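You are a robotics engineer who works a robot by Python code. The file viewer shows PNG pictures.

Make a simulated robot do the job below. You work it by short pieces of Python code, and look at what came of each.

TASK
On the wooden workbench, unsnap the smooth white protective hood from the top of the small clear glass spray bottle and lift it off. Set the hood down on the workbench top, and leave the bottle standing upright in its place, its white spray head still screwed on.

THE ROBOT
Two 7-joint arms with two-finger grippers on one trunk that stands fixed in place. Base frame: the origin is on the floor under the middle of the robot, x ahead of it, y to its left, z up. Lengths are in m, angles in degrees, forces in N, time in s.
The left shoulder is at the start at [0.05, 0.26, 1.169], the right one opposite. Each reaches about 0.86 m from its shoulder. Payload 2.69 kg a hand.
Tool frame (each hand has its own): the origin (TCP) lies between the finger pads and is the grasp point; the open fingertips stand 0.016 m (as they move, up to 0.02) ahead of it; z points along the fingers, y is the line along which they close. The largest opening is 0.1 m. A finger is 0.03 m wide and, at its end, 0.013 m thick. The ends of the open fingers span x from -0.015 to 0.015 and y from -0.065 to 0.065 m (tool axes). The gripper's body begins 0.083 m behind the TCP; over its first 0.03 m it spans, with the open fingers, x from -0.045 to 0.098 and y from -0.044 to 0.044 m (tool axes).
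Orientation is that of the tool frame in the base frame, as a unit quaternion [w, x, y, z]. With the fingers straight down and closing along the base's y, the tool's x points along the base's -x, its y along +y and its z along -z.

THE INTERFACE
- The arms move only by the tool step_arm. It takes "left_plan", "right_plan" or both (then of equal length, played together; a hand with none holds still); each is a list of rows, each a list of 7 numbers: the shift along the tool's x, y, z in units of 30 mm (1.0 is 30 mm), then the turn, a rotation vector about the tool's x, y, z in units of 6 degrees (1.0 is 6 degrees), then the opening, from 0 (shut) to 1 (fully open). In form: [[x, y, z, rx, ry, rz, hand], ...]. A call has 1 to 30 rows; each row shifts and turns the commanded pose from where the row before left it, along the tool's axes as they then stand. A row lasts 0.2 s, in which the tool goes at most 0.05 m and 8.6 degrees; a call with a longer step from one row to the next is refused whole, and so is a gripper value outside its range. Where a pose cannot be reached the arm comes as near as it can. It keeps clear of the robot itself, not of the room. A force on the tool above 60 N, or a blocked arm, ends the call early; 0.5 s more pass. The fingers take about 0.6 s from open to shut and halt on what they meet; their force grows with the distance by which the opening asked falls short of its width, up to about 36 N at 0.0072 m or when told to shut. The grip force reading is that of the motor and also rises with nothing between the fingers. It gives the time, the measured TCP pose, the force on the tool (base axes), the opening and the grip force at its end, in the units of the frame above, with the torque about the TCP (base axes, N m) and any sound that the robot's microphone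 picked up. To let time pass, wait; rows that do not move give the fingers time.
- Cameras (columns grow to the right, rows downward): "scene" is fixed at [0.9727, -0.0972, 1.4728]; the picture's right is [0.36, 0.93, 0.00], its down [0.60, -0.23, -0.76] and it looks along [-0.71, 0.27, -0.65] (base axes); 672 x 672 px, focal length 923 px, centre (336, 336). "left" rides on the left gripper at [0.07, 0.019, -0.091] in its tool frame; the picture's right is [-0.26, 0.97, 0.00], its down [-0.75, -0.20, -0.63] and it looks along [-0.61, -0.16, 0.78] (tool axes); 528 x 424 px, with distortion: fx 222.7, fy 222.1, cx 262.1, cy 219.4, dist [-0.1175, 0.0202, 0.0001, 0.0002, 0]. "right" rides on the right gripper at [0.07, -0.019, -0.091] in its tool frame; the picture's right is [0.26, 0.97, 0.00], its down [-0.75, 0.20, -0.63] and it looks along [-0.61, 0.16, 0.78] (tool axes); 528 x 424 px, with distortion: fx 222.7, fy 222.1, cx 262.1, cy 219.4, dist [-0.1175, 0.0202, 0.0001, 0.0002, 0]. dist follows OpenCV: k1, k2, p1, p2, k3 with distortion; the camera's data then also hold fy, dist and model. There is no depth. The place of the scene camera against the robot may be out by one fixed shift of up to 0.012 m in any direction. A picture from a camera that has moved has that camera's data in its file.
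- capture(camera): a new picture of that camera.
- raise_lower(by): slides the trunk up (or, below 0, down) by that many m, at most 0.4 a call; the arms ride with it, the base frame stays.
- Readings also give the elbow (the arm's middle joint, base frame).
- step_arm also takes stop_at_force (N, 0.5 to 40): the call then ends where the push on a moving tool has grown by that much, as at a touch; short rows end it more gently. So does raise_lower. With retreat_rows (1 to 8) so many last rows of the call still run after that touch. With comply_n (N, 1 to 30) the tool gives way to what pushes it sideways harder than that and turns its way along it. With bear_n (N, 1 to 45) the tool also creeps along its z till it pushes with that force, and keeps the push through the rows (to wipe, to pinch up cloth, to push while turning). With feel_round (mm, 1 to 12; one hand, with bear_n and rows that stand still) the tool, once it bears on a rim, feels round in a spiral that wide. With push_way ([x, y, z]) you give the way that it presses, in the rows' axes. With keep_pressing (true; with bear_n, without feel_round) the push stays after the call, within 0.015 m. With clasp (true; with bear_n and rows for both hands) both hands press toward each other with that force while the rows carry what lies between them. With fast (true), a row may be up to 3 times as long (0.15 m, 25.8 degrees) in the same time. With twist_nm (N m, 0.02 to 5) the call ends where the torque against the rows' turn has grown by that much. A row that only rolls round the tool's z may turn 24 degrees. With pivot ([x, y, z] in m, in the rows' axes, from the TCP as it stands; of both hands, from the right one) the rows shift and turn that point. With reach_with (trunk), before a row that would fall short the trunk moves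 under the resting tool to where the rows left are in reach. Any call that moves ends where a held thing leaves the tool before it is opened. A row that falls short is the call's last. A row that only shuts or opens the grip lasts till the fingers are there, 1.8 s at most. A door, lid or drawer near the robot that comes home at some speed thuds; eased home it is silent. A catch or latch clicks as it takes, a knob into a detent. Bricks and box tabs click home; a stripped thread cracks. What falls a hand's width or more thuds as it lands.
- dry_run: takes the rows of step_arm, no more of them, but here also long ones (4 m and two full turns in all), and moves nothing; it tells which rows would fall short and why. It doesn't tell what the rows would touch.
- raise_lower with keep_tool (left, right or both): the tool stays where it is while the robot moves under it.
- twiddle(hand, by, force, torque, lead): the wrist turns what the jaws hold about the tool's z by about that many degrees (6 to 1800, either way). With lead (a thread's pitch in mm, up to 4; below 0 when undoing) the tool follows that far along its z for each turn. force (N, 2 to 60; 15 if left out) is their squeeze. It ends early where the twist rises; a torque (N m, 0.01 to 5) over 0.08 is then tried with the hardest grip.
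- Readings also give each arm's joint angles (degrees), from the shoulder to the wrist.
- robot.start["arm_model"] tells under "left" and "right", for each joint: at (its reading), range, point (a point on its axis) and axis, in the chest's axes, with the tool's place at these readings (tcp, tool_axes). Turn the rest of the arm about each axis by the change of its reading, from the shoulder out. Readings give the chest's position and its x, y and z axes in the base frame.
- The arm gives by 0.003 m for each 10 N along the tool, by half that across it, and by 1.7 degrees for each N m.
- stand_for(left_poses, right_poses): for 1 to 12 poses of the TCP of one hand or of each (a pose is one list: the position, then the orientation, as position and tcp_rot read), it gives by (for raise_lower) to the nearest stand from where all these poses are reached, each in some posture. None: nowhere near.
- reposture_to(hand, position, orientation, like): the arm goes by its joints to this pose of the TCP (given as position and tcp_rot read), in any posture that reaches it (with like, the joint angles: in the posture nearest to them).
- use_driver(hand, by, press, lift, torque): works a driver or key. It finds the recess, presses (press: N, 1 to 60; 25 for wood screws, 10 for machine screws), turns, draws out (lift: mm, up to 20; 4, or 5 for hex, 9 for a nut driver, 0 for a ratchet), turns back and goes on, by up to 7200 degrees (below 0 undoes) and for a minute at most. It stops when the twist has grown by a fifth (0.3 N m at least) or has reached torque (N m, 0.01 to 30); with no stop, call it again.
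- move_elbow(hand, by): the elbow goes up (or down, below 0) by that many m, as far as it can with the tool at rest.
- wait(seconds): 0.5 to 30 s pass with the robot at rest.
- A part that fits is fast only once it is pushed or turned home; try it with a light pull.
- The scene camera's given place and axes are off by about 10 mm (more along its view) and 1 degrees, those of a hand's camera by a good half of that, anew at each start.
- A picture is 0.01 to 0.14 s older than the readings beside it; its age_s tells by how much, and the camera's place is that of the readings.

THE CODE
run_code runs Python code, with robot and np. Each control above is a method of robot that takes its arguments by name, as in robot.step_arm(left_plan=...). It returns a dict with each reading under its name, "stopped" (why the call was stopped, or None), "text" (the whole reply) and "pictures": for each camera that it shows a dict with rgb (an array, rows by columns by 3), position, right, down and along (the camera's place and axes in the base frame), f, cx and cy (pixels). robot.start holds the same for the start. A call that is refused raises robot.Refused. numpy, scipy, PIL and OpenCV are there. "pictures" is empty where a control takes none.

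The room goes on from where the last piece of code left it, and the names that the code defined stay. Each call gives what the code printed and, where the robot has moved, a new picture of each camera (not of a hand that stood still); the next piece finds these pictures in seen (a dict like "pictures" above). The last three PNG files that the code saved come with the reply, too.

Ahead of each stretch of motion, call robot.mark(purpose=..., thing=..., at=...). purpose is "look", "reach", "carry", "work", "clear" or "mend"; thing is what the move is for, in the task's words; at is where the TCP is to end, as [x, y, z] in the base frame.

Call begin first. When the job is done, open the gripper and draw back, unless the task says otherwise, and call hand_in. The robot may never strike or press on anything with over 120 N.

Request:
begin()

```text
The code runs in /workdir/runs/start0.
clock: 0.0
left_position: [0.4937, 0.2825, 1.1854]
left_tcp_rot: [0.0, 0.001, 1.0, -0.001]
left_ft_force: [0.1, 0.1, 0.9]
left_ft_torque: [0.0, -0.01, 0.01]
left_grip_width: 0.1
left_grasp_force: 0.1
left_joint angles: [108.1, 45.1, -77.6, 87.8, -77.0, 115.2, -132.9]
left_elbow: [0.2851, 0.4794, 1.2491]
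right_position: [0.4395, -0.0747, 1.1676]
right_tcp_rot: [0.0, 0.0, 1.0, 0.0]
right_ft_force: [0.1, 0.6, -0.5]
right_ft_torque: [-0.03, -0.01, -0.02]
right_grip_width: 0.1
right_grasp_force: 0.0
right_joint angles: [109.6, 22.0, -79.4, 92.9, -70.2, 106.3, -104.5]
right_elbow: [0.3441, -0.3619, 1.2765]
trunk travel left (down, up): [-0.227, 0.096]
chest position: [-0.0002, -0.0001, 1.1687]
chest axes: [[1.0, -0.0002, 0.0], [0.0002, 1.0, 0.0], [0.0, 0.0, 1.0]]
at 0 s; pictures: scene, right, left
```

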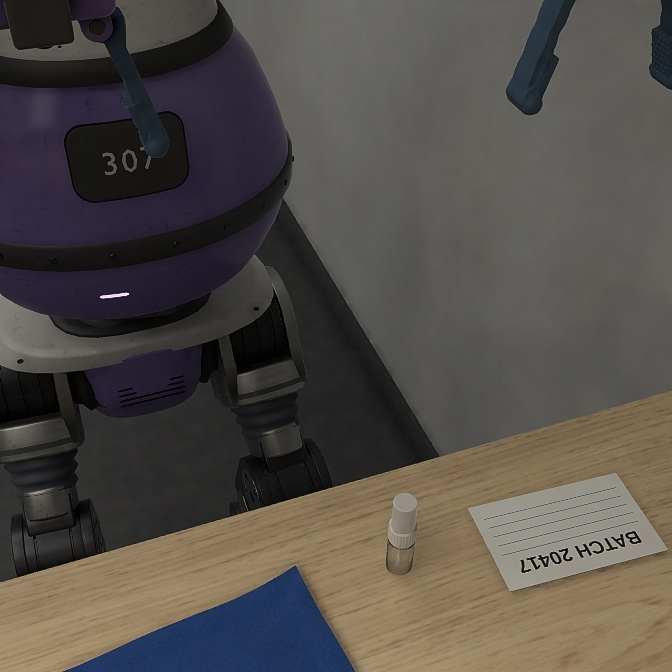

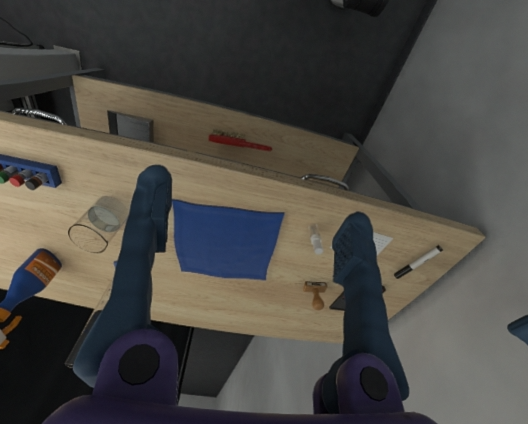

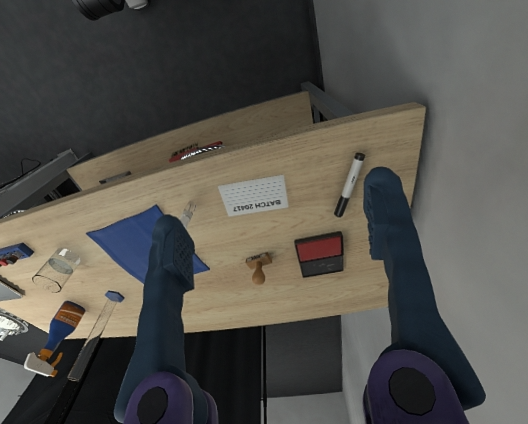

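```python
from PIL import Image
import cv2
S=robot.start
print(S.keys())
for k,p in S['pictures'].items():
    print(k,{a:b for a,b in p.items() if a!='rgb'})
print(S['arm_model'])
def crop(p,x0,y0,x1,y1,s,name):
    im=Image.fromarray(p['rgb'][y0:y1,x0:x1]).resize(((x1-x0)*s,(y1-y0)*s),Image.BICUBIC); im.save(name)
crop(S['pictures']['scene'],360,480,450,590,9,'a.png')
crop(S['pictures']['right'],290,210,345,265,16,'b.png')
crop(S['pictures']['left'],165,190,215,240,16,'c.png')
```

```text
dict_keys(['stopped', 'text', 'clock', 'left_position', 'left_tcp_rot', 'left_ft_force', 'left_ft_torque', 'left_grip_width', 'left_grasp_force', 'left_joint angles', 'left_elbow', 'right_position', 'right_tcp_rot', 'right_ft_force', 'right_ft_torque', 'right_grip_width', 'right_grasp_force', 'right_joint angles', 'right_elbow', 'trunk travel left (down, up)', 'chest position', 'chest axes', 'pictures', 'arm_model'])
scene {'position': array([ 0.9727, -0.0972,  1.4728]), 'right': array([0.3572, 0.934 , 0.    ]), 'down': array([ 0.6046, -0.2312, -0.7622]), 'along': array([-0.7119,  0.2722, -0.6474]), 'f': 923.2, 'cx': 336.0, 'cy': 336.0, 'age_s': 0.086}
right {'position': array([ 0.3686, -0.0936,  1.2599]), 'right': array([-2.565e-01,  9.666e-01,  1.000e-04]), 'down': array([0.7502, 0.199 , 0.6305]), 'along': array([ 0.6094,  0.1618, -0.7762]), 'f': 222.7, 'cx': 262.1, 'cy': 219.4, 'fy': 222.1, 'dist': array([-1.175e-01,  2.020e-02,  1.000e-04,  2.000e-04,  0.000e+00]), 'model': 'radial', 'age_s': 0.082}
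left {'position': array([0.4233, 0.3016, 1.277 ]), 'right': array([ 0.2577,  0.9662, -0.0012]), 'down': array([ 0.7504, -0.1993,  0.6303]), 'along': array([ 0.6088, -0.1634, -0.7763]), 'f': 222.7, 'cx': 262.1, 'cy': 219.4, 'fy': 222.1, 'dist': array([-1.175e-01,  2.020e-02,  1.000e-04,  2.000e-04,  0.000e+00]), 'model': 'radial', 'age_s': 0.072}
{'left': {'at': [108.06, 45.11, -77.62, 87.84, -77.0, 115.16, -132.92], 'range': [[-66.0, 170.0], [-23.0, 147.0], [-147.0, 147.0], [2.0, 144.0], [-164.0, 164.0], [-115.0, 115.0], [-172.0, 172.0]], 'point': [[0.05, 0.1914, 0.0], [0.05, 0.26, 0.0], [0.1164, 0.3301, 0.0217], [0.2833, 0.48, 0.0806], [0.3593, 0.4269, 0.1283], [0.4935, 0.2828, 0.221], [0.4935, 0.2827, 0.166]], 'axis': [[0.0, -1.0, 0.0], [-0.31, 0.0, 0.9508], [-0.671, -0.7085, -0.2187], [0.4472, -0.1513, -0.8816], [-0.6164, 0.6621, -0.4263], [0.7321, 0.6812, -0.0007], [-0.0003, 0.0013, 1.0]], 'slides': [False, False, False, False, False, False, False], 'tcp': [0.4935, 0.2825, 0.016], 'tool_axes': [[-1.0, -0.0003, -0.0003], [-0.0003, 1.0, -0.0013], [0.0003, -0.0013, -1.0]]}, 'right': {'at': [109.57, 21.96, -79.43, 92.88, -70.19, 106.26, -104.52], 'range': [[-66.0, 170.0], [-23.0, 147.0], [-147.0, 147.0], [2.0, 144.0], [-164.0, 164.0], [-115.0, 115.0], [-172.0, 172.0]], 'point': [[0.05, -0.1914, 0.0], [0.05, -0.26, 0.0], [0.1365, -0.297, 0.0307], [0.3441, -0.3652, 0.1084], [0.3865, -0.2766, 0.1436], [0.4389, -0.0744, 0.2045], [0.4389, -0.0744, 0.1495]], 'axis': [[0.0, -1.0, 0.0], [0.3349, 0.0, -0.9423], [0.8739, -0.374, 0.3106], [-0.3939, -0.1702, 0.9033], [0.2408, 0.9293, 0.2801], [-0.968, 0.2508, 0.0003], [-0.0003, 0.0002, -1.0]], 'slides': [False, False, False, False, False, False, False], 'tcp': [0.4388, -0.0743, -0.0005], 'tool_axes': [[-1.0, 0.0001, 0.0003], [0.0001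, 1.0, 0.0002], [-0.0003, 0.0002, -1.0]]}}
at 0 s; pictures: a.png, b.png, c.png
```

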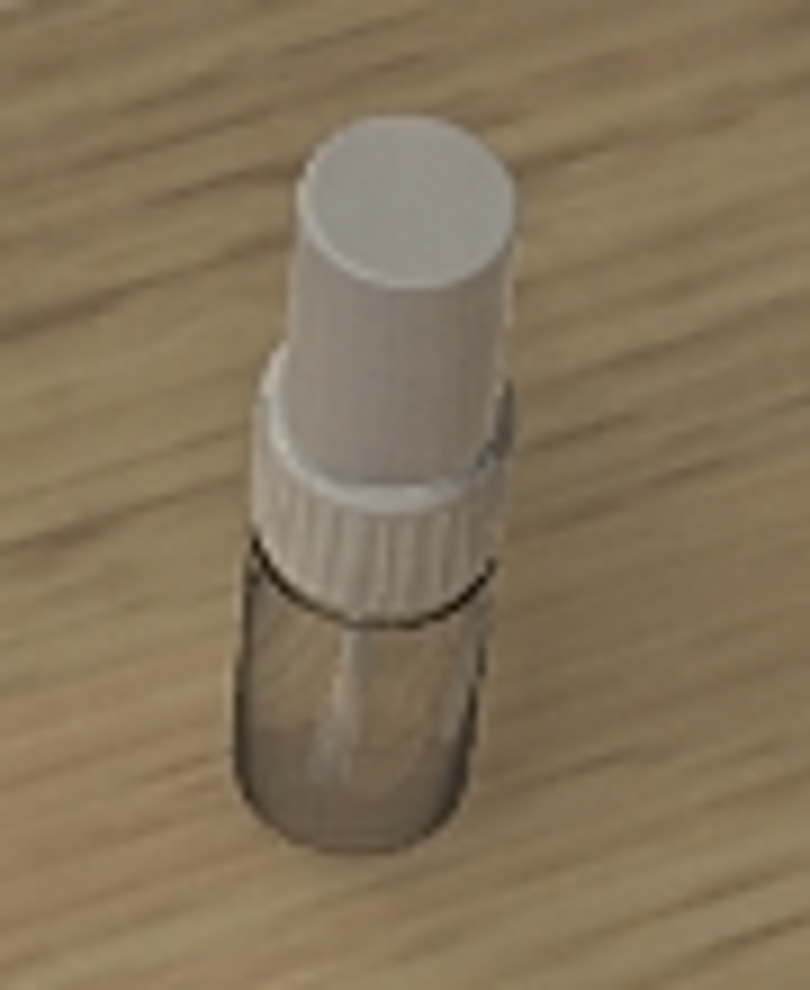

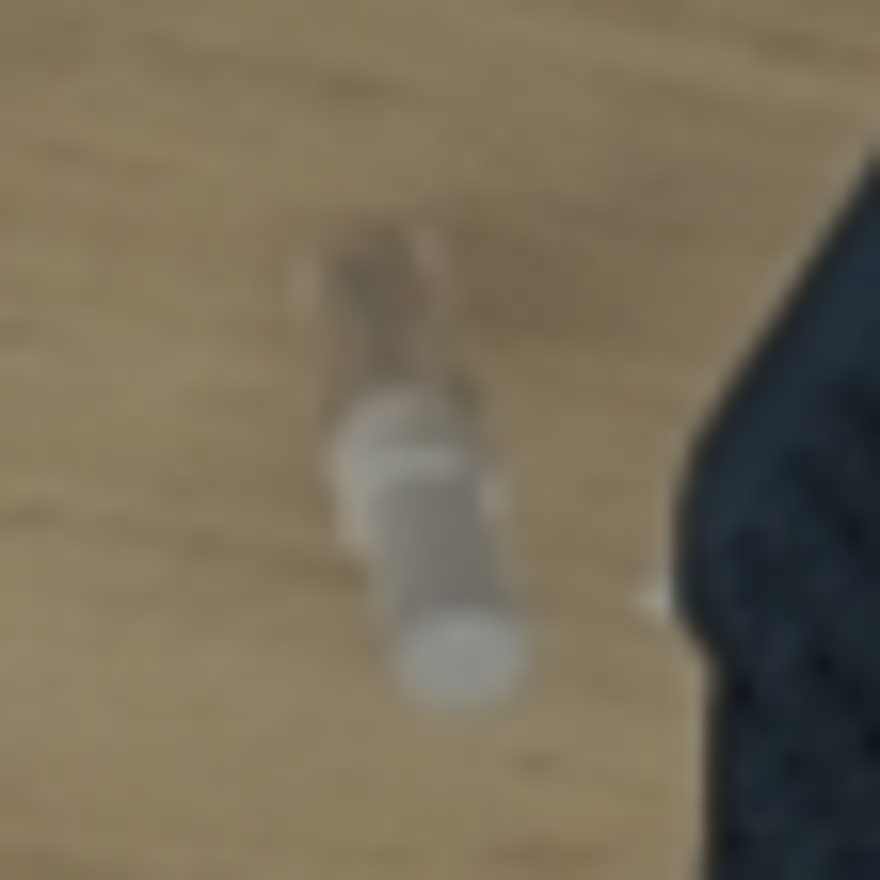

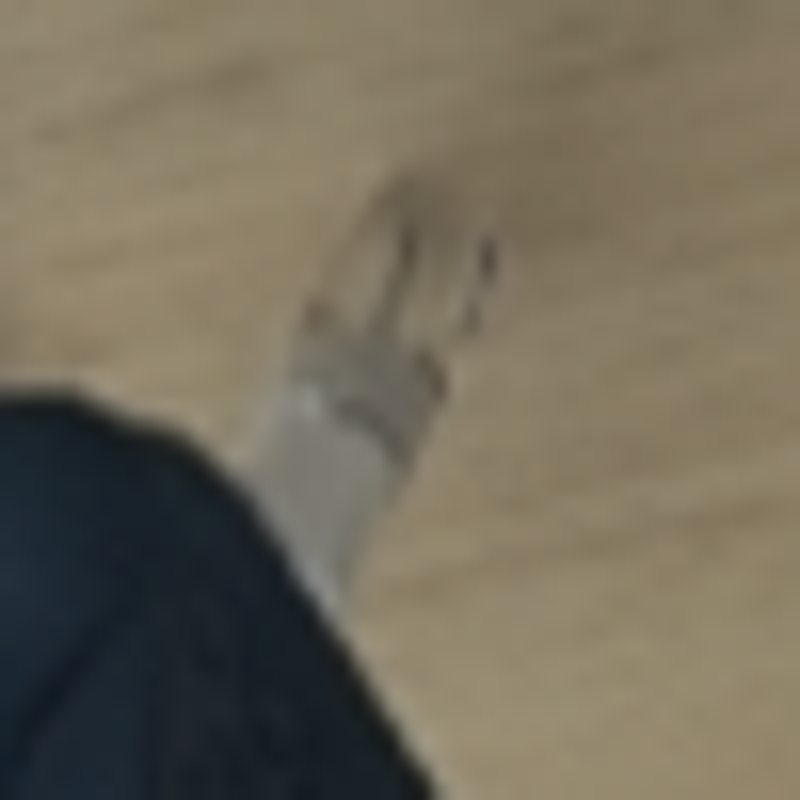

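```python
from scipy.spatial.transform import Rotation as Rot
def ray(p,u,v):
    if 'dist' in p:
        K=np.array([[p['f'],0,p['cx']],[0,p['fy'],p['cy']],[0,0,1]])
        x,y=cv2.undistortPointsIter(np.array([[[u,v]]],float),K,np.array(p['dist']),None,None,(3,100,1e-9))[0,0]
    else: x=(u-p['cx'])/p['f']; y=(v-p['cy'])/p['f']
    d=p['along']+x*p['right']+y*p['down']
    return np.array(p['position']),d/np.linalg.norm(d)
def proj(p,X):
    d=np.array(X)-p['position']; x=d@p['right']/(d@p['along']); y=d@p['down']/(d@p['along'])
    if 'dist' in p:
        k1,k2,p1,p2,k3=p['dist']; r=x*x+y*y; s=1+k1*r+k2*r*r+k3*r**3
        x,y=x*s+2*p1*x*y+p2*(r+2*x*x), y*s+p1*(r+2*y*y)+2*p2*x*y
    return np.array([p['cx']+p['f']*x,p['cy']+p.get('fy',p['f'])*y])
def tri(rs):
    A=sum(np.eye(3)-np.outer(d,d) for o,d in rs); b=sum((np.eye(3)-np.outer(d,d))@o for o,d in rs)
    X=np.linalg.solve(A,b)
    return X,[round(float(np.linalg.norm(np.cross(X-o,d))),4) for o,d in rs]
def onz(r,z):
    o,d=r; return o+d*(z-o[2])/d[2]
P=S['pictures']; sc,rr,ll=P['scene'],P['right'],P['left']
np.set_printoptions(precision=4,suppress=True)
print('top',tri([ray(sc,405,502.2),ray(rr,318.4,250.8)]))
print('bottom',tri([ray(sc,399,563),ray(rr,313,227),ray(ll,192,204)]))
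print('cloth corner',tri([ray(sc,296.5,566),ray(rr,284.5,212),ray(ll,157,204.5)]))
print('card',tri([ray(sc,468,508),ray(ll,218.5,186)]),tri([ray(sc,616,474),ray(ll,284,175)]),tri([ray(sc,667,550),ray(ll,288.5,207)]),tri([ray(sc,511,590),ray(ll,228,216)]))
Image.fromarray(ll['rgb']).resize((1584,1272),Image.BICUBIC).save('a.png')
Image.fromarray(rr['rgb']).resize((1584,1272),Image.BICUBIC).save('b.png')
```

```text
top (array([0.6227, 0.0814, 0.9935]), [0.0046, 0.0046])
bottom (array([0.6264, 0.0901, 0.9195]), [0.0099, 0.0075, 0.012])
cloth corner (array([0.6053, 0.0204, 0.9218]), [0.0106, 0.0067, 0.0131])
card (array([0.5976, 0.1626, 0.9245]), [0.0097, 0.0097]) (array([0.6065, 0.2846, 0.9259]), [0.0075, 0.0075]) (array([0.6789, 0.2794, 0.923 ]), [0.0071, 0.0071]) (array([0.67  , 0.1566, 0.9231]), [0.0074, 0.0074])
at 0 s; pictures: a.png, b.png
```

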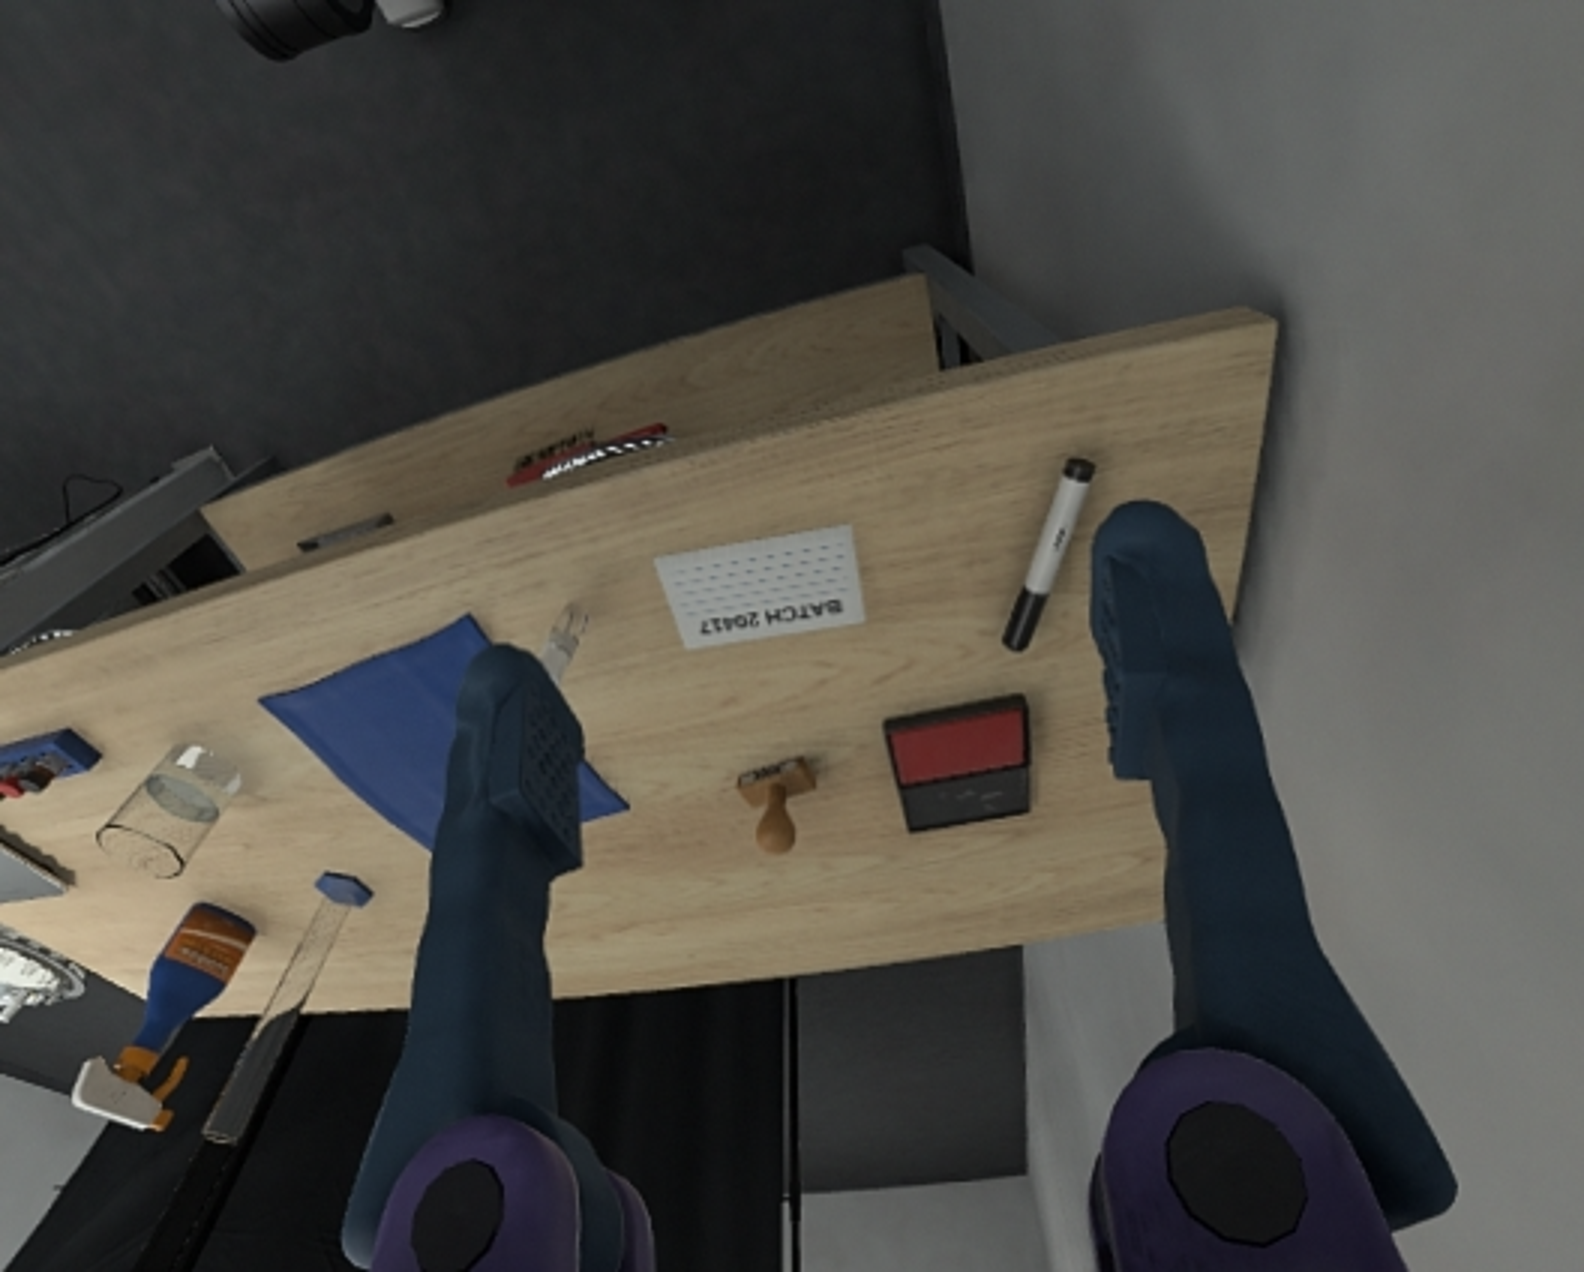

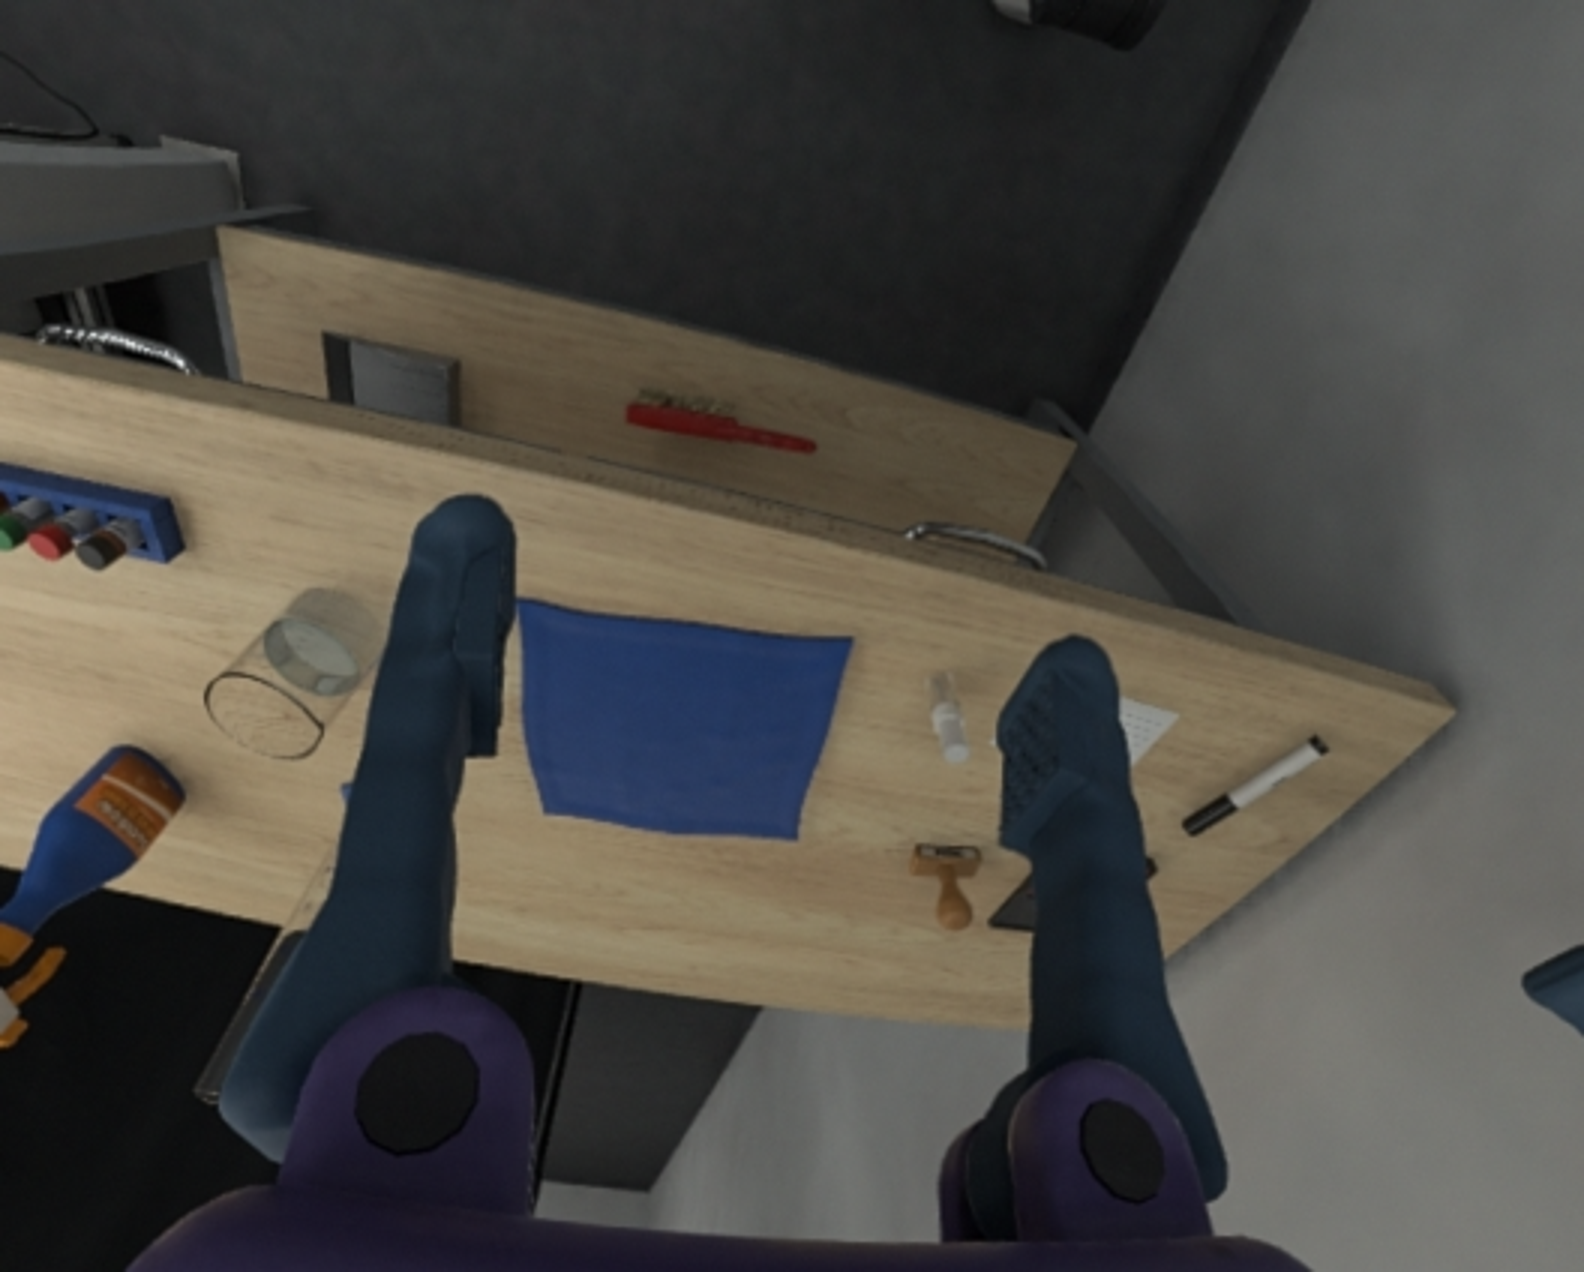

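```python
def L3(u,v): return ((u+.5)/3-.5,(v+.5)/3-.5)
pairs={'clothA':((470,614),(853,637)),'clothB':((259,700),(519,600)),'clothC':((630,808),(797,839)),'corner':((1277,322),(1456,711)),'pen_end':((1015,645),(1188,828)),'pen_top':((1079,467),(1320,745)),'stamp':((775,833),(953,910)),'card':((851,524),(1179,715))}
for k,(a,b) in pairs.items(): print(k,tri([ray(ll,*L3(*a)),ray(rr,*L3(*b))]))
for uv in [(1277,322),(600,488),(0,672),(1165,920),(600,995)]: print('edge L',onz(ray(ll,*L3(*uv)),0.915))
for uv in [(1456,711),(800,545),(0,360),(800,1008)]: print('edge R',onz(ray(rr,*L3(*uv)),0.915))
for uv in [(925,0),(952,260)]: print('wall L',onz(ray(ll,*L3(*uv)),0.0))
for uv in [(1290,0),(1075,410)]: print('wall R',onz(ray(rr,*L3(*uv)),0.0))
for uv in [(335,630),(140,785),(170,530),(348,792)]: print('things R',onz(ray(rr,*L3(*uv)),0.915))
for uv in [(345,890),(778,775),(955,740)]: print('things L',onz(ray(ll,*L3(*uv)),0.915))
Image.fromarray(sc['rgb']).resize((1344,1344),Image.BICUBIC).save('a.png')
```

```text
clothA (array([0.6192, 0.0184, 0.9032]), [0.0004, 0.0004])
clothB (array([ 0.6415, -0.2   ,  0.9096]), [0.001, 0.001])
clothC (array([0.8469, 0.0423, 0.9028]), [0.0, 0.0])
corner (array([0.5592, 0.5466, 0.8979]), [0.0023, 0.0023])
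pen_end (array([0.742 , 0.3831, 0.9084]), [0.0007, 0.0007])
pen_top (array([0.617 , 0.4282, 0.9089]), [0.0022, 0.0022])
stamp (array([0.84  , 0.18  , 0.9589]), [0.0004, 0.0004])
card (array([0.6243, 0.2889, 0.9014]), [0.0015, 0.0015])
edge L [0.5508 0.5355 0.915 ]
edge L [0.5538 0.1527 0.915 ]
edge L [ 0.5505 -0.4178  0.915 ]
edge L [1.1776 0.5352 0.915 ]
edge L [ 1.1774 -0.1458  0.915 ]
edge R [0.5526 0.5169 0.915 ]
edge R [ 0.554  -0.0367  0.915 ]
edge R [ 0.5443 -0.498   0.915 ]
edge R [1.1696 0.1351 0.915 ]
wall L [0.2731 0.5481 0.    ]
wall L [0.6432 0.5333 0.    ]
wall R [-0.0498  0.564   0.    ]
wall R [0.6185 0.5445 0.    ]
things R [ 0.6933 -0.325   0.915 ]
things R [ 0.9331 -0.5529  0.915 ]
things R [ 0.6374 -0.4264  0.915 ]
things R [ 0.8764 -0.3458  0.915 ]
things L [ 0.8943 -0.3158  0.915 ]
things L [0.8232 0.1866 0.915 ]
things L [0.8197 0.3311 0.915 ]
at 0 s; pictures: a.png
```

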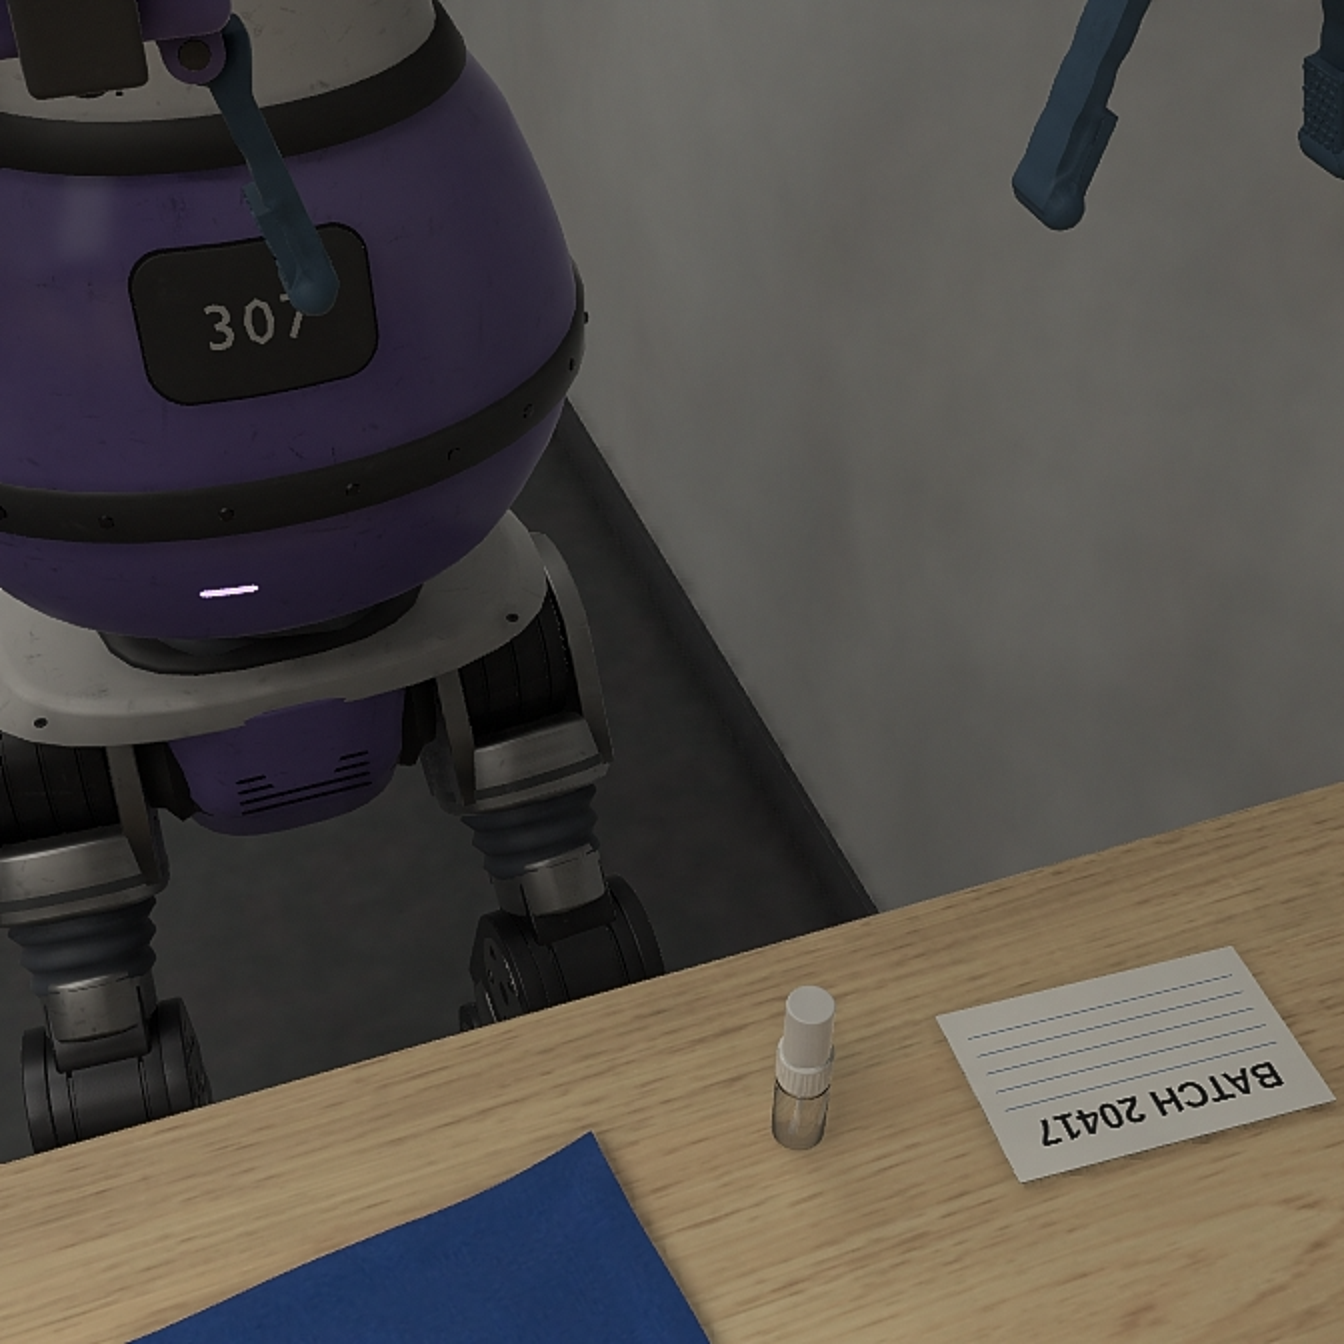

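```python
from scipy.optimize import least_squares
from scipy.spatial.transform import Slerp
from scipy.spatial import cKDTree
def q2R(q): return Rot.from_quat([q[1],q[2],q[3],q[0]])
def R2q(R): x,y,z,w=R.as_quat(); return [w,x,y,z]
def pose(r,h): return np.array(r[h+'_position'],float),q2R(r[h+'_tcp_rot'])
def ori(psi,t,camup):
    psi,t=np.radians([psi,t]); z=np.array([np.cos(t)*np.cos(psi),np.cos(t)*np.sin(psi),-np.sin(t)])
    x=np.array([np.sin(t)*np.cos(psi),np.sin(t)*np.sin(psi),np.cos(t)])*(1 if camup else -1)
    return Rot.from_matrix(np.c_[x,np.cross(z,x),z])
def rows_from(p0,R0,pts):
    rows=[]
    for p,R,g in pts:
        rows.append([*(R0.inv().apply(p-p0)/0.03),*(np.degrees((R0.inv()*R).as_rotvec())/6),float(g)]); p0,R0=p,R
    return [[float(v) for v in r] for r in rows]
def ease(n,a=0.25):
    t=(np.arange(n)+.5)/n; v=np.minimum(1,np.minimum(t,1-t)/a); s=np.cumsum(v); return s/s[-1]
def line(p0,R0,g0,p1,R1,g1,n,via=None):
    sl=Slerp([0,1],Rot.concatenate([R0,R1])); out=[]
    for s in ease(n):
        s=min(s,1.0)
        p=p0+(p1-p0)*s if via is None else (1-s)**2*p0+2*s*(1-s)*via+s*s*p1
        out.append((p,sl(s),g0+(g1-g0)*s))
    return out
def corr(p,c):
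    M=np.c_[p['right'],p['down'],p['along']]; M2=M@Rot.from_rotvec(c[3:]).as_matrix()
    q=dict(p); q['position']=p['position']+M@c[:3]; q['right'],q['down'],q['along']=M2.T; return q
# observations: (camera name, picture, point, uv)
obs=[('scene',sc,'top',(404.9,502.1)),('right',rr,'top',(318.4,250.8)),('scene',sc,'bot',(398.6,563.3)),('right',rr,'bot',(312.8,227)),('left',ll,'bot',(192,204.3)),
('scene',sc,'cA',(296.3,565.5)),('right',rr,'cA',L3(853,637)),('left',ll,'cA',L3(470,614)),
('right',rr,'cB',L3(519,600)),('left',ll,'cB',L3(259,700)),('right',rr,'cC',L3(797,839)),('left',ll,'cC',L3(630,808)),
('scene',sc,'k1',(467.7,507.5)),('scene',sc,'k2',(615.5,473)),('scene',sc,'k3',(667.5,549.3)),('scene',sc,'k4',(510.5,590.3)),
('left',ll,'k1',L3(655,558)),('left',ll,'k2',L3(851,524)),('left',ll,'k3',L3(865,622)),('left',ll,'k4',L3(685,649)),('right',rr,'k2',L3(1179,715)),
('left',ll,'kc',L3(1277,322)),('right',rr,'kc',L3(1456,711)),('left',ll,'stamp',L3(775,833)),('right',rr,'stamp',L3(953,910))]
def BA(obs,extra=None,verbose=True):
    names=sorted({o[2] for o in obs}); cams=['scene','left','right']
    X0=[tri([ray(o[1],*o[3]) for o in obs if o[2]==n])[0] for n in names]
    def un(x): return {c:x[6*i:6*i+6] for i,c in enumerate(cams)},{n:x[19+3*i:22+3*i] for i,n in enumerate(names)},x[18]
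    def f(x):
        C,X,zb=un(x); r=[]
        for c,p,n,uv in obs: r+=list((proj(corr(p,C[c]),X[n])-uv)/0.5)
        for c in cams:
            k=1 if c=='scene' else .55
            r+=list(C[c][:3]/(k*np.array([.008,.008,.012])))+list(C[c][3:]/np.radians(.8*k))
        for n in names:
            if n[0]=='k' or n=='bot': r.append((X[n][2]-zb)/0.0004)
        r+=list((X['top'][:2]-X['bot'][:2])/0.0002)
        if extra: r+=list(extra(C,X,zb))
        return np.array(r)
    s=least_squares(f,np.r_[np.zeros(18),0.91,np.ravel(X0)],x_scale=0.01,loss='soft_l1',f_scale=2)
    C,X,zb=un(s.x); sd=un(np.sqrt(np.diag(np.linalg.inv(s.jac.T@s.jac))))
    if verbose:
        print('bench',zb,sd[2]); 
        for c in cams: print(c,C[c][:3],np.degrees(C[c][3:]))
        for n in names: print(n,X[n],sd[1][n])
        rs=f(s.x)[:2*len(obs)].reshape(-1,2)*.5; print('rms px',np.sqrt((rs**2).mean()),[(o[0],o[2],r_.round(1)) for o,r_ in zip(obs,rs) if np.abs(r_).max()>1.2])
    return C,X,zb
C,X,zb=BA(obs)
def box(x0,x1,y0,y1,z0,z1): return np.array(np.meshgrid(*[np.linspace(a,b,max(2,int((b-a)/.004)+1)) for a,b in((x0,x1),(y0,y1),(z0,z1))])).reshape(3,-1).T
def body(): return box(-.045,.098,-.044,.044,-.13,-.083)
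def fing(w): return np.r_[box(-.015,.015,w/2,w/2+.015,-.083,.018),box(-.015,.015,-w/2-.015,-w/2,-.083,.018)]
B=np.r_[X['top'][:2],zb]
for pr,tr,pl,tl in [(55,25,-60,55),(65,25,-70,55),(70,25,-75,55),(70,25,-80,60),(70,28,-75,55)]:
    Rr,Rl=ori(pr,tr,1),ori(pl,tl,0)
    rb=Rr.apply(body())+[0,0,.025]; rf=Rr.apply(fing(.018))+[0,0,.025]; lb=Rl.apply(body())+[0,0,.074]; lf=Rl.apply(fing(.04))+[0,0,.074]
    d=lambda a,b: round(cKDTree(a).query(b)[0].min(),4)
    print(pr,tr,pl,tl,'bb',d(rb,lb),'b-f',d(rb,lf),d(rf,lb),'ff',d(rf,lf),'low',rb[:,2].min().round(4),rf[:,2].min().round(4),lb[:,2].min().round(4))
pR,RR=pose(S,'right'); pL,RL=pose(S,'left')
Rr,Rl=ori(65,25,1),ori(-70,55,0)
gR=B+[0,0,.025]; gL=B+[0,0,.075]
preR=gR-Rr.apply([0,0,.07]); preL=gL-Rl.apply([0,0,.07])
rowsR=rows_from(pR,RR,line(pR,RR,1,preR,Rr,.55,22)+[(gR,Rr,.55)]); rowsL=rows_from(pL,RL,line(pL,RL,1,preL,Rl,.45,22)+[(gL,Rl,.45)])
print(np.abs(np.array(rowsR)).max(0), np.degrees((RR.inv()*Rr).magnitude()),np.degrees((RL.inv()*Rl).magnitude()))
print(robot.dry_run(left_plan=rowsL,right_plan=rowsR)['text'])
```

```text
bench 0.9105018567792841 0.006706921286638384
scene [ 0.0016  0.0095 -0.0027] [-0.7397  0.6135 -0.4759]
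left [-0.0023  0.0001 -0.0014] [ 0.0279 -0.2519  0.1538]
right [ 0.0026  0.0003 -0.0026] [-0.0535  0.2606 -0.1854]
bot [0.6343 0.0912 0.9104] [0.0048 0.0036 0.0067]
cA [0.6119 0.0211 0.9128] [0.0046 0.0038 0.0067]
cB [ 0.6334 -0.1933  0.9194] [0.0059 0.0062 0.0082]
cC [0.8332 0.0444 0.9136] [0.0076 0.0042 0.0077]
k1 [0.6069 0.1606 0.9106] [0.0047 0.0038 0.0067]
k2 [0.617  0.2859 0.9105] [0.0048 0.0047 0.0067]
k3 [0.6921 0.2799 0.9105] [0.0054 0.0047 0.0067]
k4 [0.6823 0.1551 0.9106] [0.0051 0.0038 0.0067]
kc [0.5521 0.5356 0.9105] [0.0048 0.008  0.0067]
stamp [0.8263 0.179  0.9687] [0.0071 0.0043 0.0067]
top [0.6343 0.0912 0.9794] [0.0047 0.0036 0.0058]
rms px 0.21821934436811774 []
55 25 -60 55 bb 0.0088 b-f 0.0159 0.0908 ff 0.0013 low 0.0193 0.0038 0.0858
65 25 -70 55 bb 0.0207 b-f 0.028 0.0993 ff 0.001 low 0.0193 0.0038 0.0858
70 25 -75 55 bb 0.0257 b-f 0.03 0.0997 ff 0.0028 low 0.0193 0.0038 0.0858
70 25 -80 60 bb 0.024 b-f 0.0326 0.1045 ff 0.0047 low 0.0193 0.0038 0.0969
70 28 -75 55 bb 0.0202 b-f 0.0288 0.1006 ff 0.0015 low 0.0242 0.0033 0.0858
[0.3236 0.2554 2.3333 0.6458 0.4114 1.0136 0.9975] 126.10756947474462 77.11961703155382
left hand would fall short: row 13, 14, 15, 16, 17, 18, 19, 20, 21, 22, 23 (row 13: joint 7 at its end (1 is at the shoulder); short by 0.005 m and 2.0 degrees; another posture of the arm reaches the last pose; with reach_with the robot looks for a place from which the rows are in reach)
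at 0 s; pictures: scene
```

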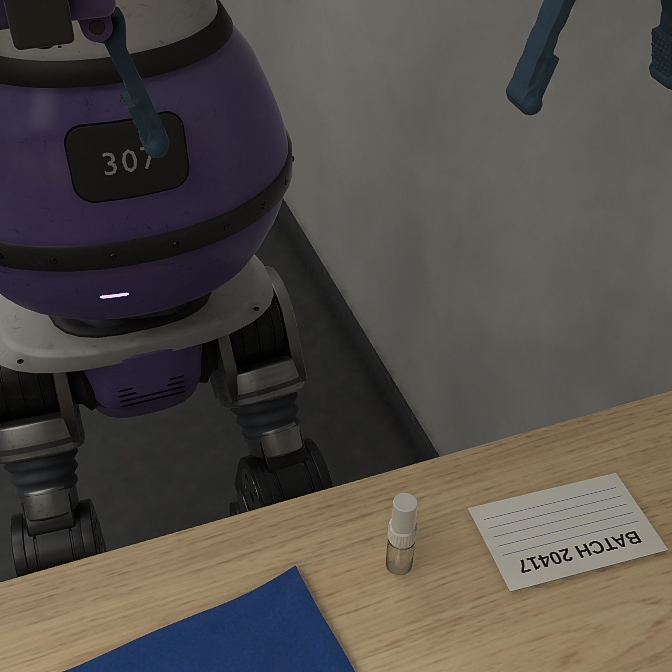

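```python
from PIL import ImageDraw
def overlay(p,B,rings,name,half=55,s=9,c=None,pts=[]):
    c=proj(p,B+[0,0,.035]) if c is None else c; x0,y0=int(c[0]-half),int(c[1]-half)
    im=Image.fromarray(p['rgb']).crop((x0,y0,x0+2*half,y0+2*half)).resize((2*half*s,2*half*s),Image.BICUBIC); d=ImageDraw.Draw(im)
    for r,h in rings:
        for a in np.linspace(0,2*np.pi,40):
            u=(proj(p,B+[r*np.cos(a),r*np.sin(a),h])+.5-[x0,y0])*s; d.ellipse([u[0]-1,u[1]-1,u[0]+1,u[1]+1],fill='red')
    for q in pts:
        u=(proj(p,q)+.5-[x0,y0])*s; d.ellipse([u[0]-2,u[1]-2,u[0]+2,u[1]+2],fill='lime')
    im.save(name)
rings=[(.008,.069),(.008,.0455),(.0096,.0445),(.0096,.032),(.0094,0)]
overlay(corr(sc,C['scene']),B,rings,'a.png')
for pr,tr,pl,tl in [(55,20,-55,20),(60,20,-60,20),(65,20,-65,20),(65,22,-70,22),(70,22,-75,22),(70,25,-75,25)]:
    Rr,Rl=ori(pr,tr,1),ori(pl,tl,1)
    rb=Rr.apply(body())+[0,0,.024]; rf=Rr.apply(fing(.018))+[0,0,.024]; lb=Rl.apply(body())+[0,0,.067]; lf=Rl.apply(fing(.016))+[0,0,.067]
    print(pr,tr,pl,tl,'bb',d(rb,lb),'b-f',d(rb,lf),d(rf,lb),'ff',d(rf,lf),d(rf,Rl.apply(fing(.04))+[0,0,.067]),'low',rb[:,2].min().round(4),rf[:,2].min().round(4),lb[:,2].min().round(4))
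Rr,Rl=ori(70,22,1),ori(-75,22,1)
gR=B+[0,0,.024]; gL=B+[0,0,.067]
preR=gR-Rr.apply([0,0,.07]); preL=gL-Rl.apply([0,0,.07])
rowsR=rows_from(pR,RR,line(pR,RR,1,preR,Rr,.55,22)+[(gR,Rr,.55)]*4); rowsL=rows_from(pL,RL,line(pL,RL,1,preL,Rl,.45,22)+[(gL,Rl,.45),(gL+[0,0,.04],Rl,.45),(gL+[0,0.045,.04],Rl,.45),(gL+[0,0.045,-.045],Rl,.45)])
print(robot.dry_run(left_plan=rowsL,right_plan=rowsR)['text'])
```

```text
55 20 -55 20 bb 0.0345 b-f 0.0382 0.0667 ff 0.0025 0.0017 low 0.0101 0.0037 0.0531
60 20 -60 20 bb 0.0448 b-f 0.0365 0.0651 ff 0.0021 0.0006 low 0.0101 0.0037 0.0531
65 20 -65 20 bb 0.0549 b-f 0.0358 0.0644 ff 0.0009 0.0007 low 0.0101 0.0037 0.0531
65 22 -70 22 bb 0.0533 b-f 0.0346 0.0661 ff 0.0012 0.0004 low 0.0134 0.0033 0.0564
70 22 -75 22 bb 0.0625 b-f 0.0351 0.0667 ff 0.0007 0.0013 low 0.0134 0.0033 0.0564
70 25 -75 25 bb 0.0523 b-f 0.0336 0.0694 ff 0.0013 0.001 low 0.0183 0.0028 0.0613
every row is in reach
at 0 s; pictures: scene, a.png
```

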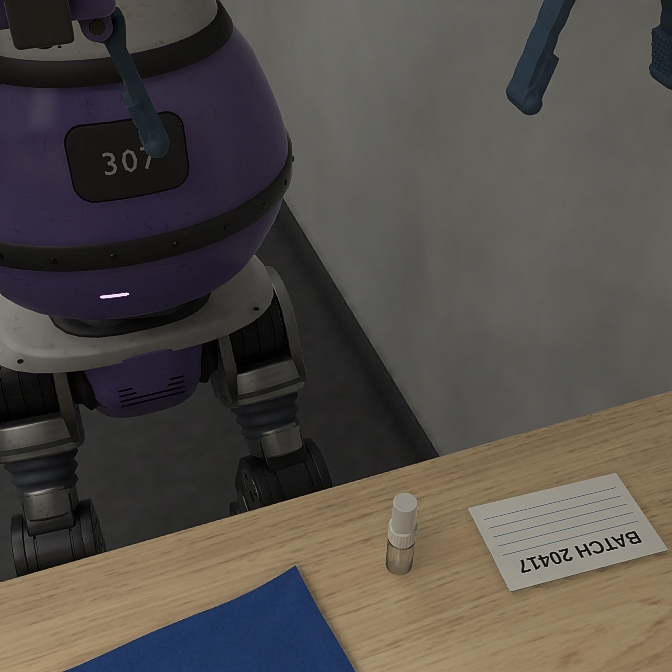

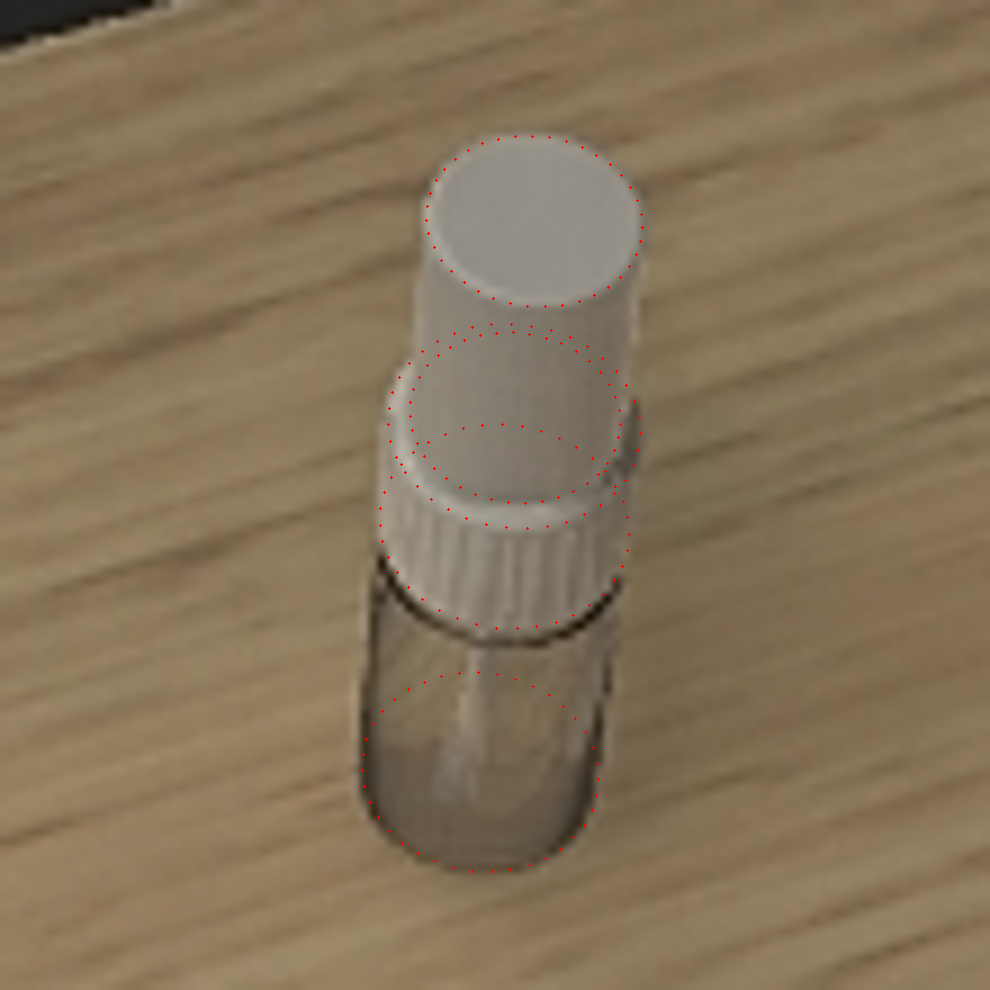

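```python
Rr,Rl=ori(68,24,1),ori(-62,24,1)
def hd(R): z=R.apply([0,0,1.]); z[2]=0; return z/np.linalg.norm(z)
gR=B+[0,0,.025]-.004*hd(Rr); gL=B+[0,0,.071]-.004*hd(Rl)
preR=gR-Rr.apply([0,0,.06])+[0,0,.008]; preL=gL-Rl.apply([0,0,.06])
ptsR=line(pR,RR,1,preR,Rr,.5,22); ptsL=line(pL,RL,1,preL,Rl,.45,22,via=np.array([.59,.18,1.12]))
for (p,R,g),(p2,R2,g2) in list(zip(ptsL,ptsR))[1::2]:
    w=p-R.apply([0,0,.205]); sh=np.array([.05,.26,1.169]); D=np.linalg.norm(w-sh); u=(w-sh)/D
    ey=(w+sh)[1]/2+np.sqrt(max(0,.325**2-D*D/4))*np.sqrt(1-u[1]**2)
    a=R.apply(np.r_[body(),fing(g*.1)])+p; b=R2.apply(np.r_[body(),fing(g2*.1)])+p2
    print(w,round(D,3),round(ey,3),d(a[::5],b[::5]),b[:,2].min().round(3))
rowsR=rows_from(pR,RR,ptsR); rowsL=rows_from(pL,RL,ptsL)
print(np.linalg.norm(np.array(rowsL)[:,3:6],axis=1).max()*6)
print(robot.dry_run(left_plan=rowsL,right_plan=rowsR)['text'])
```

```text
[0.5009 0.2837 1.3874] 0.502 0.478 0.2225 1.143
[0.5209 0.2872 1.377 ] 0.516 0.471 0.2059 1.125
[0.5479 0.2954 1.3553] 0.533 0.464 0.1812 1.097
[0.568  0.3063 1.3253] 0.543 0.461 0.1601 1.068
[0.5781 0.3168 1.2897] 0.545 0.465 0.145 1.042
[0.5786 0.3247 1.2498] 0.539 0.473 0.1342 1.018
[0.5703 0.3283 1.2067] 0.526 0.483 0.126 0.996
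[0.5549 0.3261 1.162 ] 0.509 0.493 0.1068 0.977
[0.536  0.3186 1.1213] 0.492 0.5 0.0697 0.96
[0.5232 0.3113 1.0972] 0.481 0.503 0.0514 0.95
[0.5187 0.3085 1.0893] 0.478 0.503 0.0454 0.947
7.787617400341638
every row is in reach
at 0 s; pictures: scene
```

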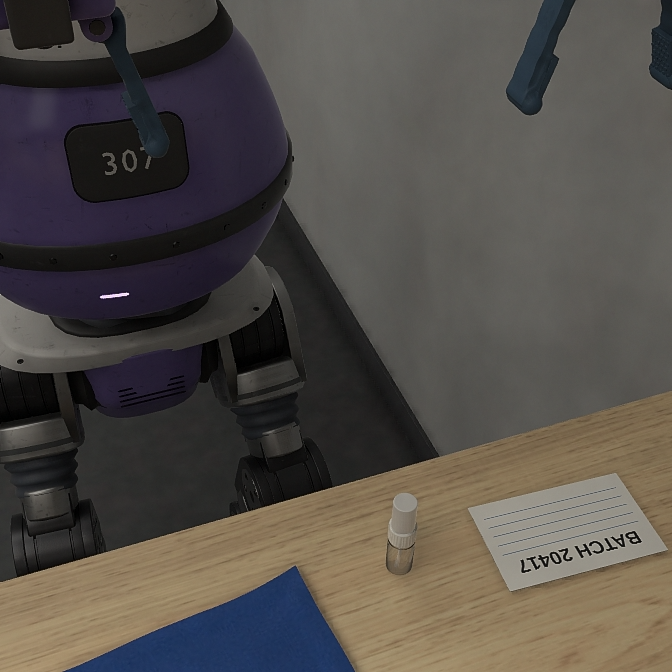

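```python
Rr,Rl=ori(62,24,1),ori(-75,24,1)
gR=B+[0,0,.025]-.004*hd(Rr); gL=B+[0,0,.071]-.004*hd(Rl)
preR=gR-Rr.apply([0,0,.055])+[0,0,.006]; preL=gL-Rl.apply([0,0,.055])
ptsR=line(pR,RR,1,preR,Rr,.5,22); ptsL=line(pL,RL,1,preL,Rl,.45,22,via=np.array([.59,.17,1.12]))
mind=1;mey=0
for (p,R,g),(p2,R2,g2) in list(zip(ptsL,ptsR)):
    w=p-R.apply([0,0,.205]); sh=np.array([.05,.26,1.169]); D=np.linalg.norm(w-sh); u=(w-sh)/D
    mey=max(mey,(w+sh)[1]/2+np.sqrt(max(0,.325**2-D*D/4))*np.sqrt(1-u[1]**2))
    a=R.apply(np.r_[body(),fing(g*.1)])+p; b=R2.apply(np.r_[body(),fing(g2*.1)])+p2; mind=min(mind,d(a[::5],b[::5]))
rowsR=rows_from(pR,RR,ptsR); rowsL=rows_from(pL,RL,ptsL)
t=robot.dry_run(left_plan=rowsL,right_plan=rowsR)['text']; print(mind,mey,t)
if 'every row is in reach' in t and mind>.03 and mey<.485:
    robot.mark(purpose='reach',thing='small clear glass spray bottle and its white hood',at=preR.tolist())
    r1=robot.step_arm(left_plan=rowsL,right_plan=rowsR); print(r1['text']); print(preR,preL,R2q(Rr),R2q(Rl))
```

```text
0.0438 0.48017709603586145 every row is in reach
clock: 4.9
left_position: [0.6211, 0.1445, 1.004]
left_tcp_rot: [0.331, 0.665, -0.51, 0.433]
left_ft_force: [0.4, 0.4, -0.1]
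left_ft_torque: [0.03, -0.02, 0.03]
left_grip_width: 0.0462
left_grasp_force: 0.1
left_joint angles: [76.5, 44.8, -82.7, 77.3, -38.6, 45.5, -71.2]
left_elbow: [0.292, 0.4762, 1.1125]
right_position: [0.6066, 0.0431, 0.9645]
right_tcp_rot: [-0.28, 0.719, 0.431, 0.468]
right_ft_force: [0.1, 0.0, 0.3]
right_ft_torque: [0.0, 0.03, 0.0]
right_grip_width: 0.0514
right_grasp_force: 0.0
right_joint angles: [81.2, 25.8, -98.3, 85.8, -94.8, 11.3, -2.6]
right_elbow: [0.3533, -0.3888, 1.1185]
left joints allow a turn about the tool's z of: [110.0, -290.0]
right joints allow a turn about the tool's z of: [210.0, -250.0]
trunk travel left (down, up): [-0.227, 0.096]
chest position: [-0.0001, -0.0001, 1.1687]
chest axes: [[1.0, 0.0, -0.0001], [0.0, 1.0, 0.0], [0.0001, 0.0, 1.0]]
[0.6088 0.0433 0.9639] [0.6202 0.1436 1.0039] [np.float64(-0.2805098401150091), np.float64(0.7188809869040866), np.float64(0.43194727479833295), np.float64(0.466846771500834)] [np.float64(0.33155523724967856), np.float64(0.6653620964834495), np.float64(-0.5105502934100117), np.float64(0.43209119768216664)]
at 5 s; pictures: scene, right, left
```

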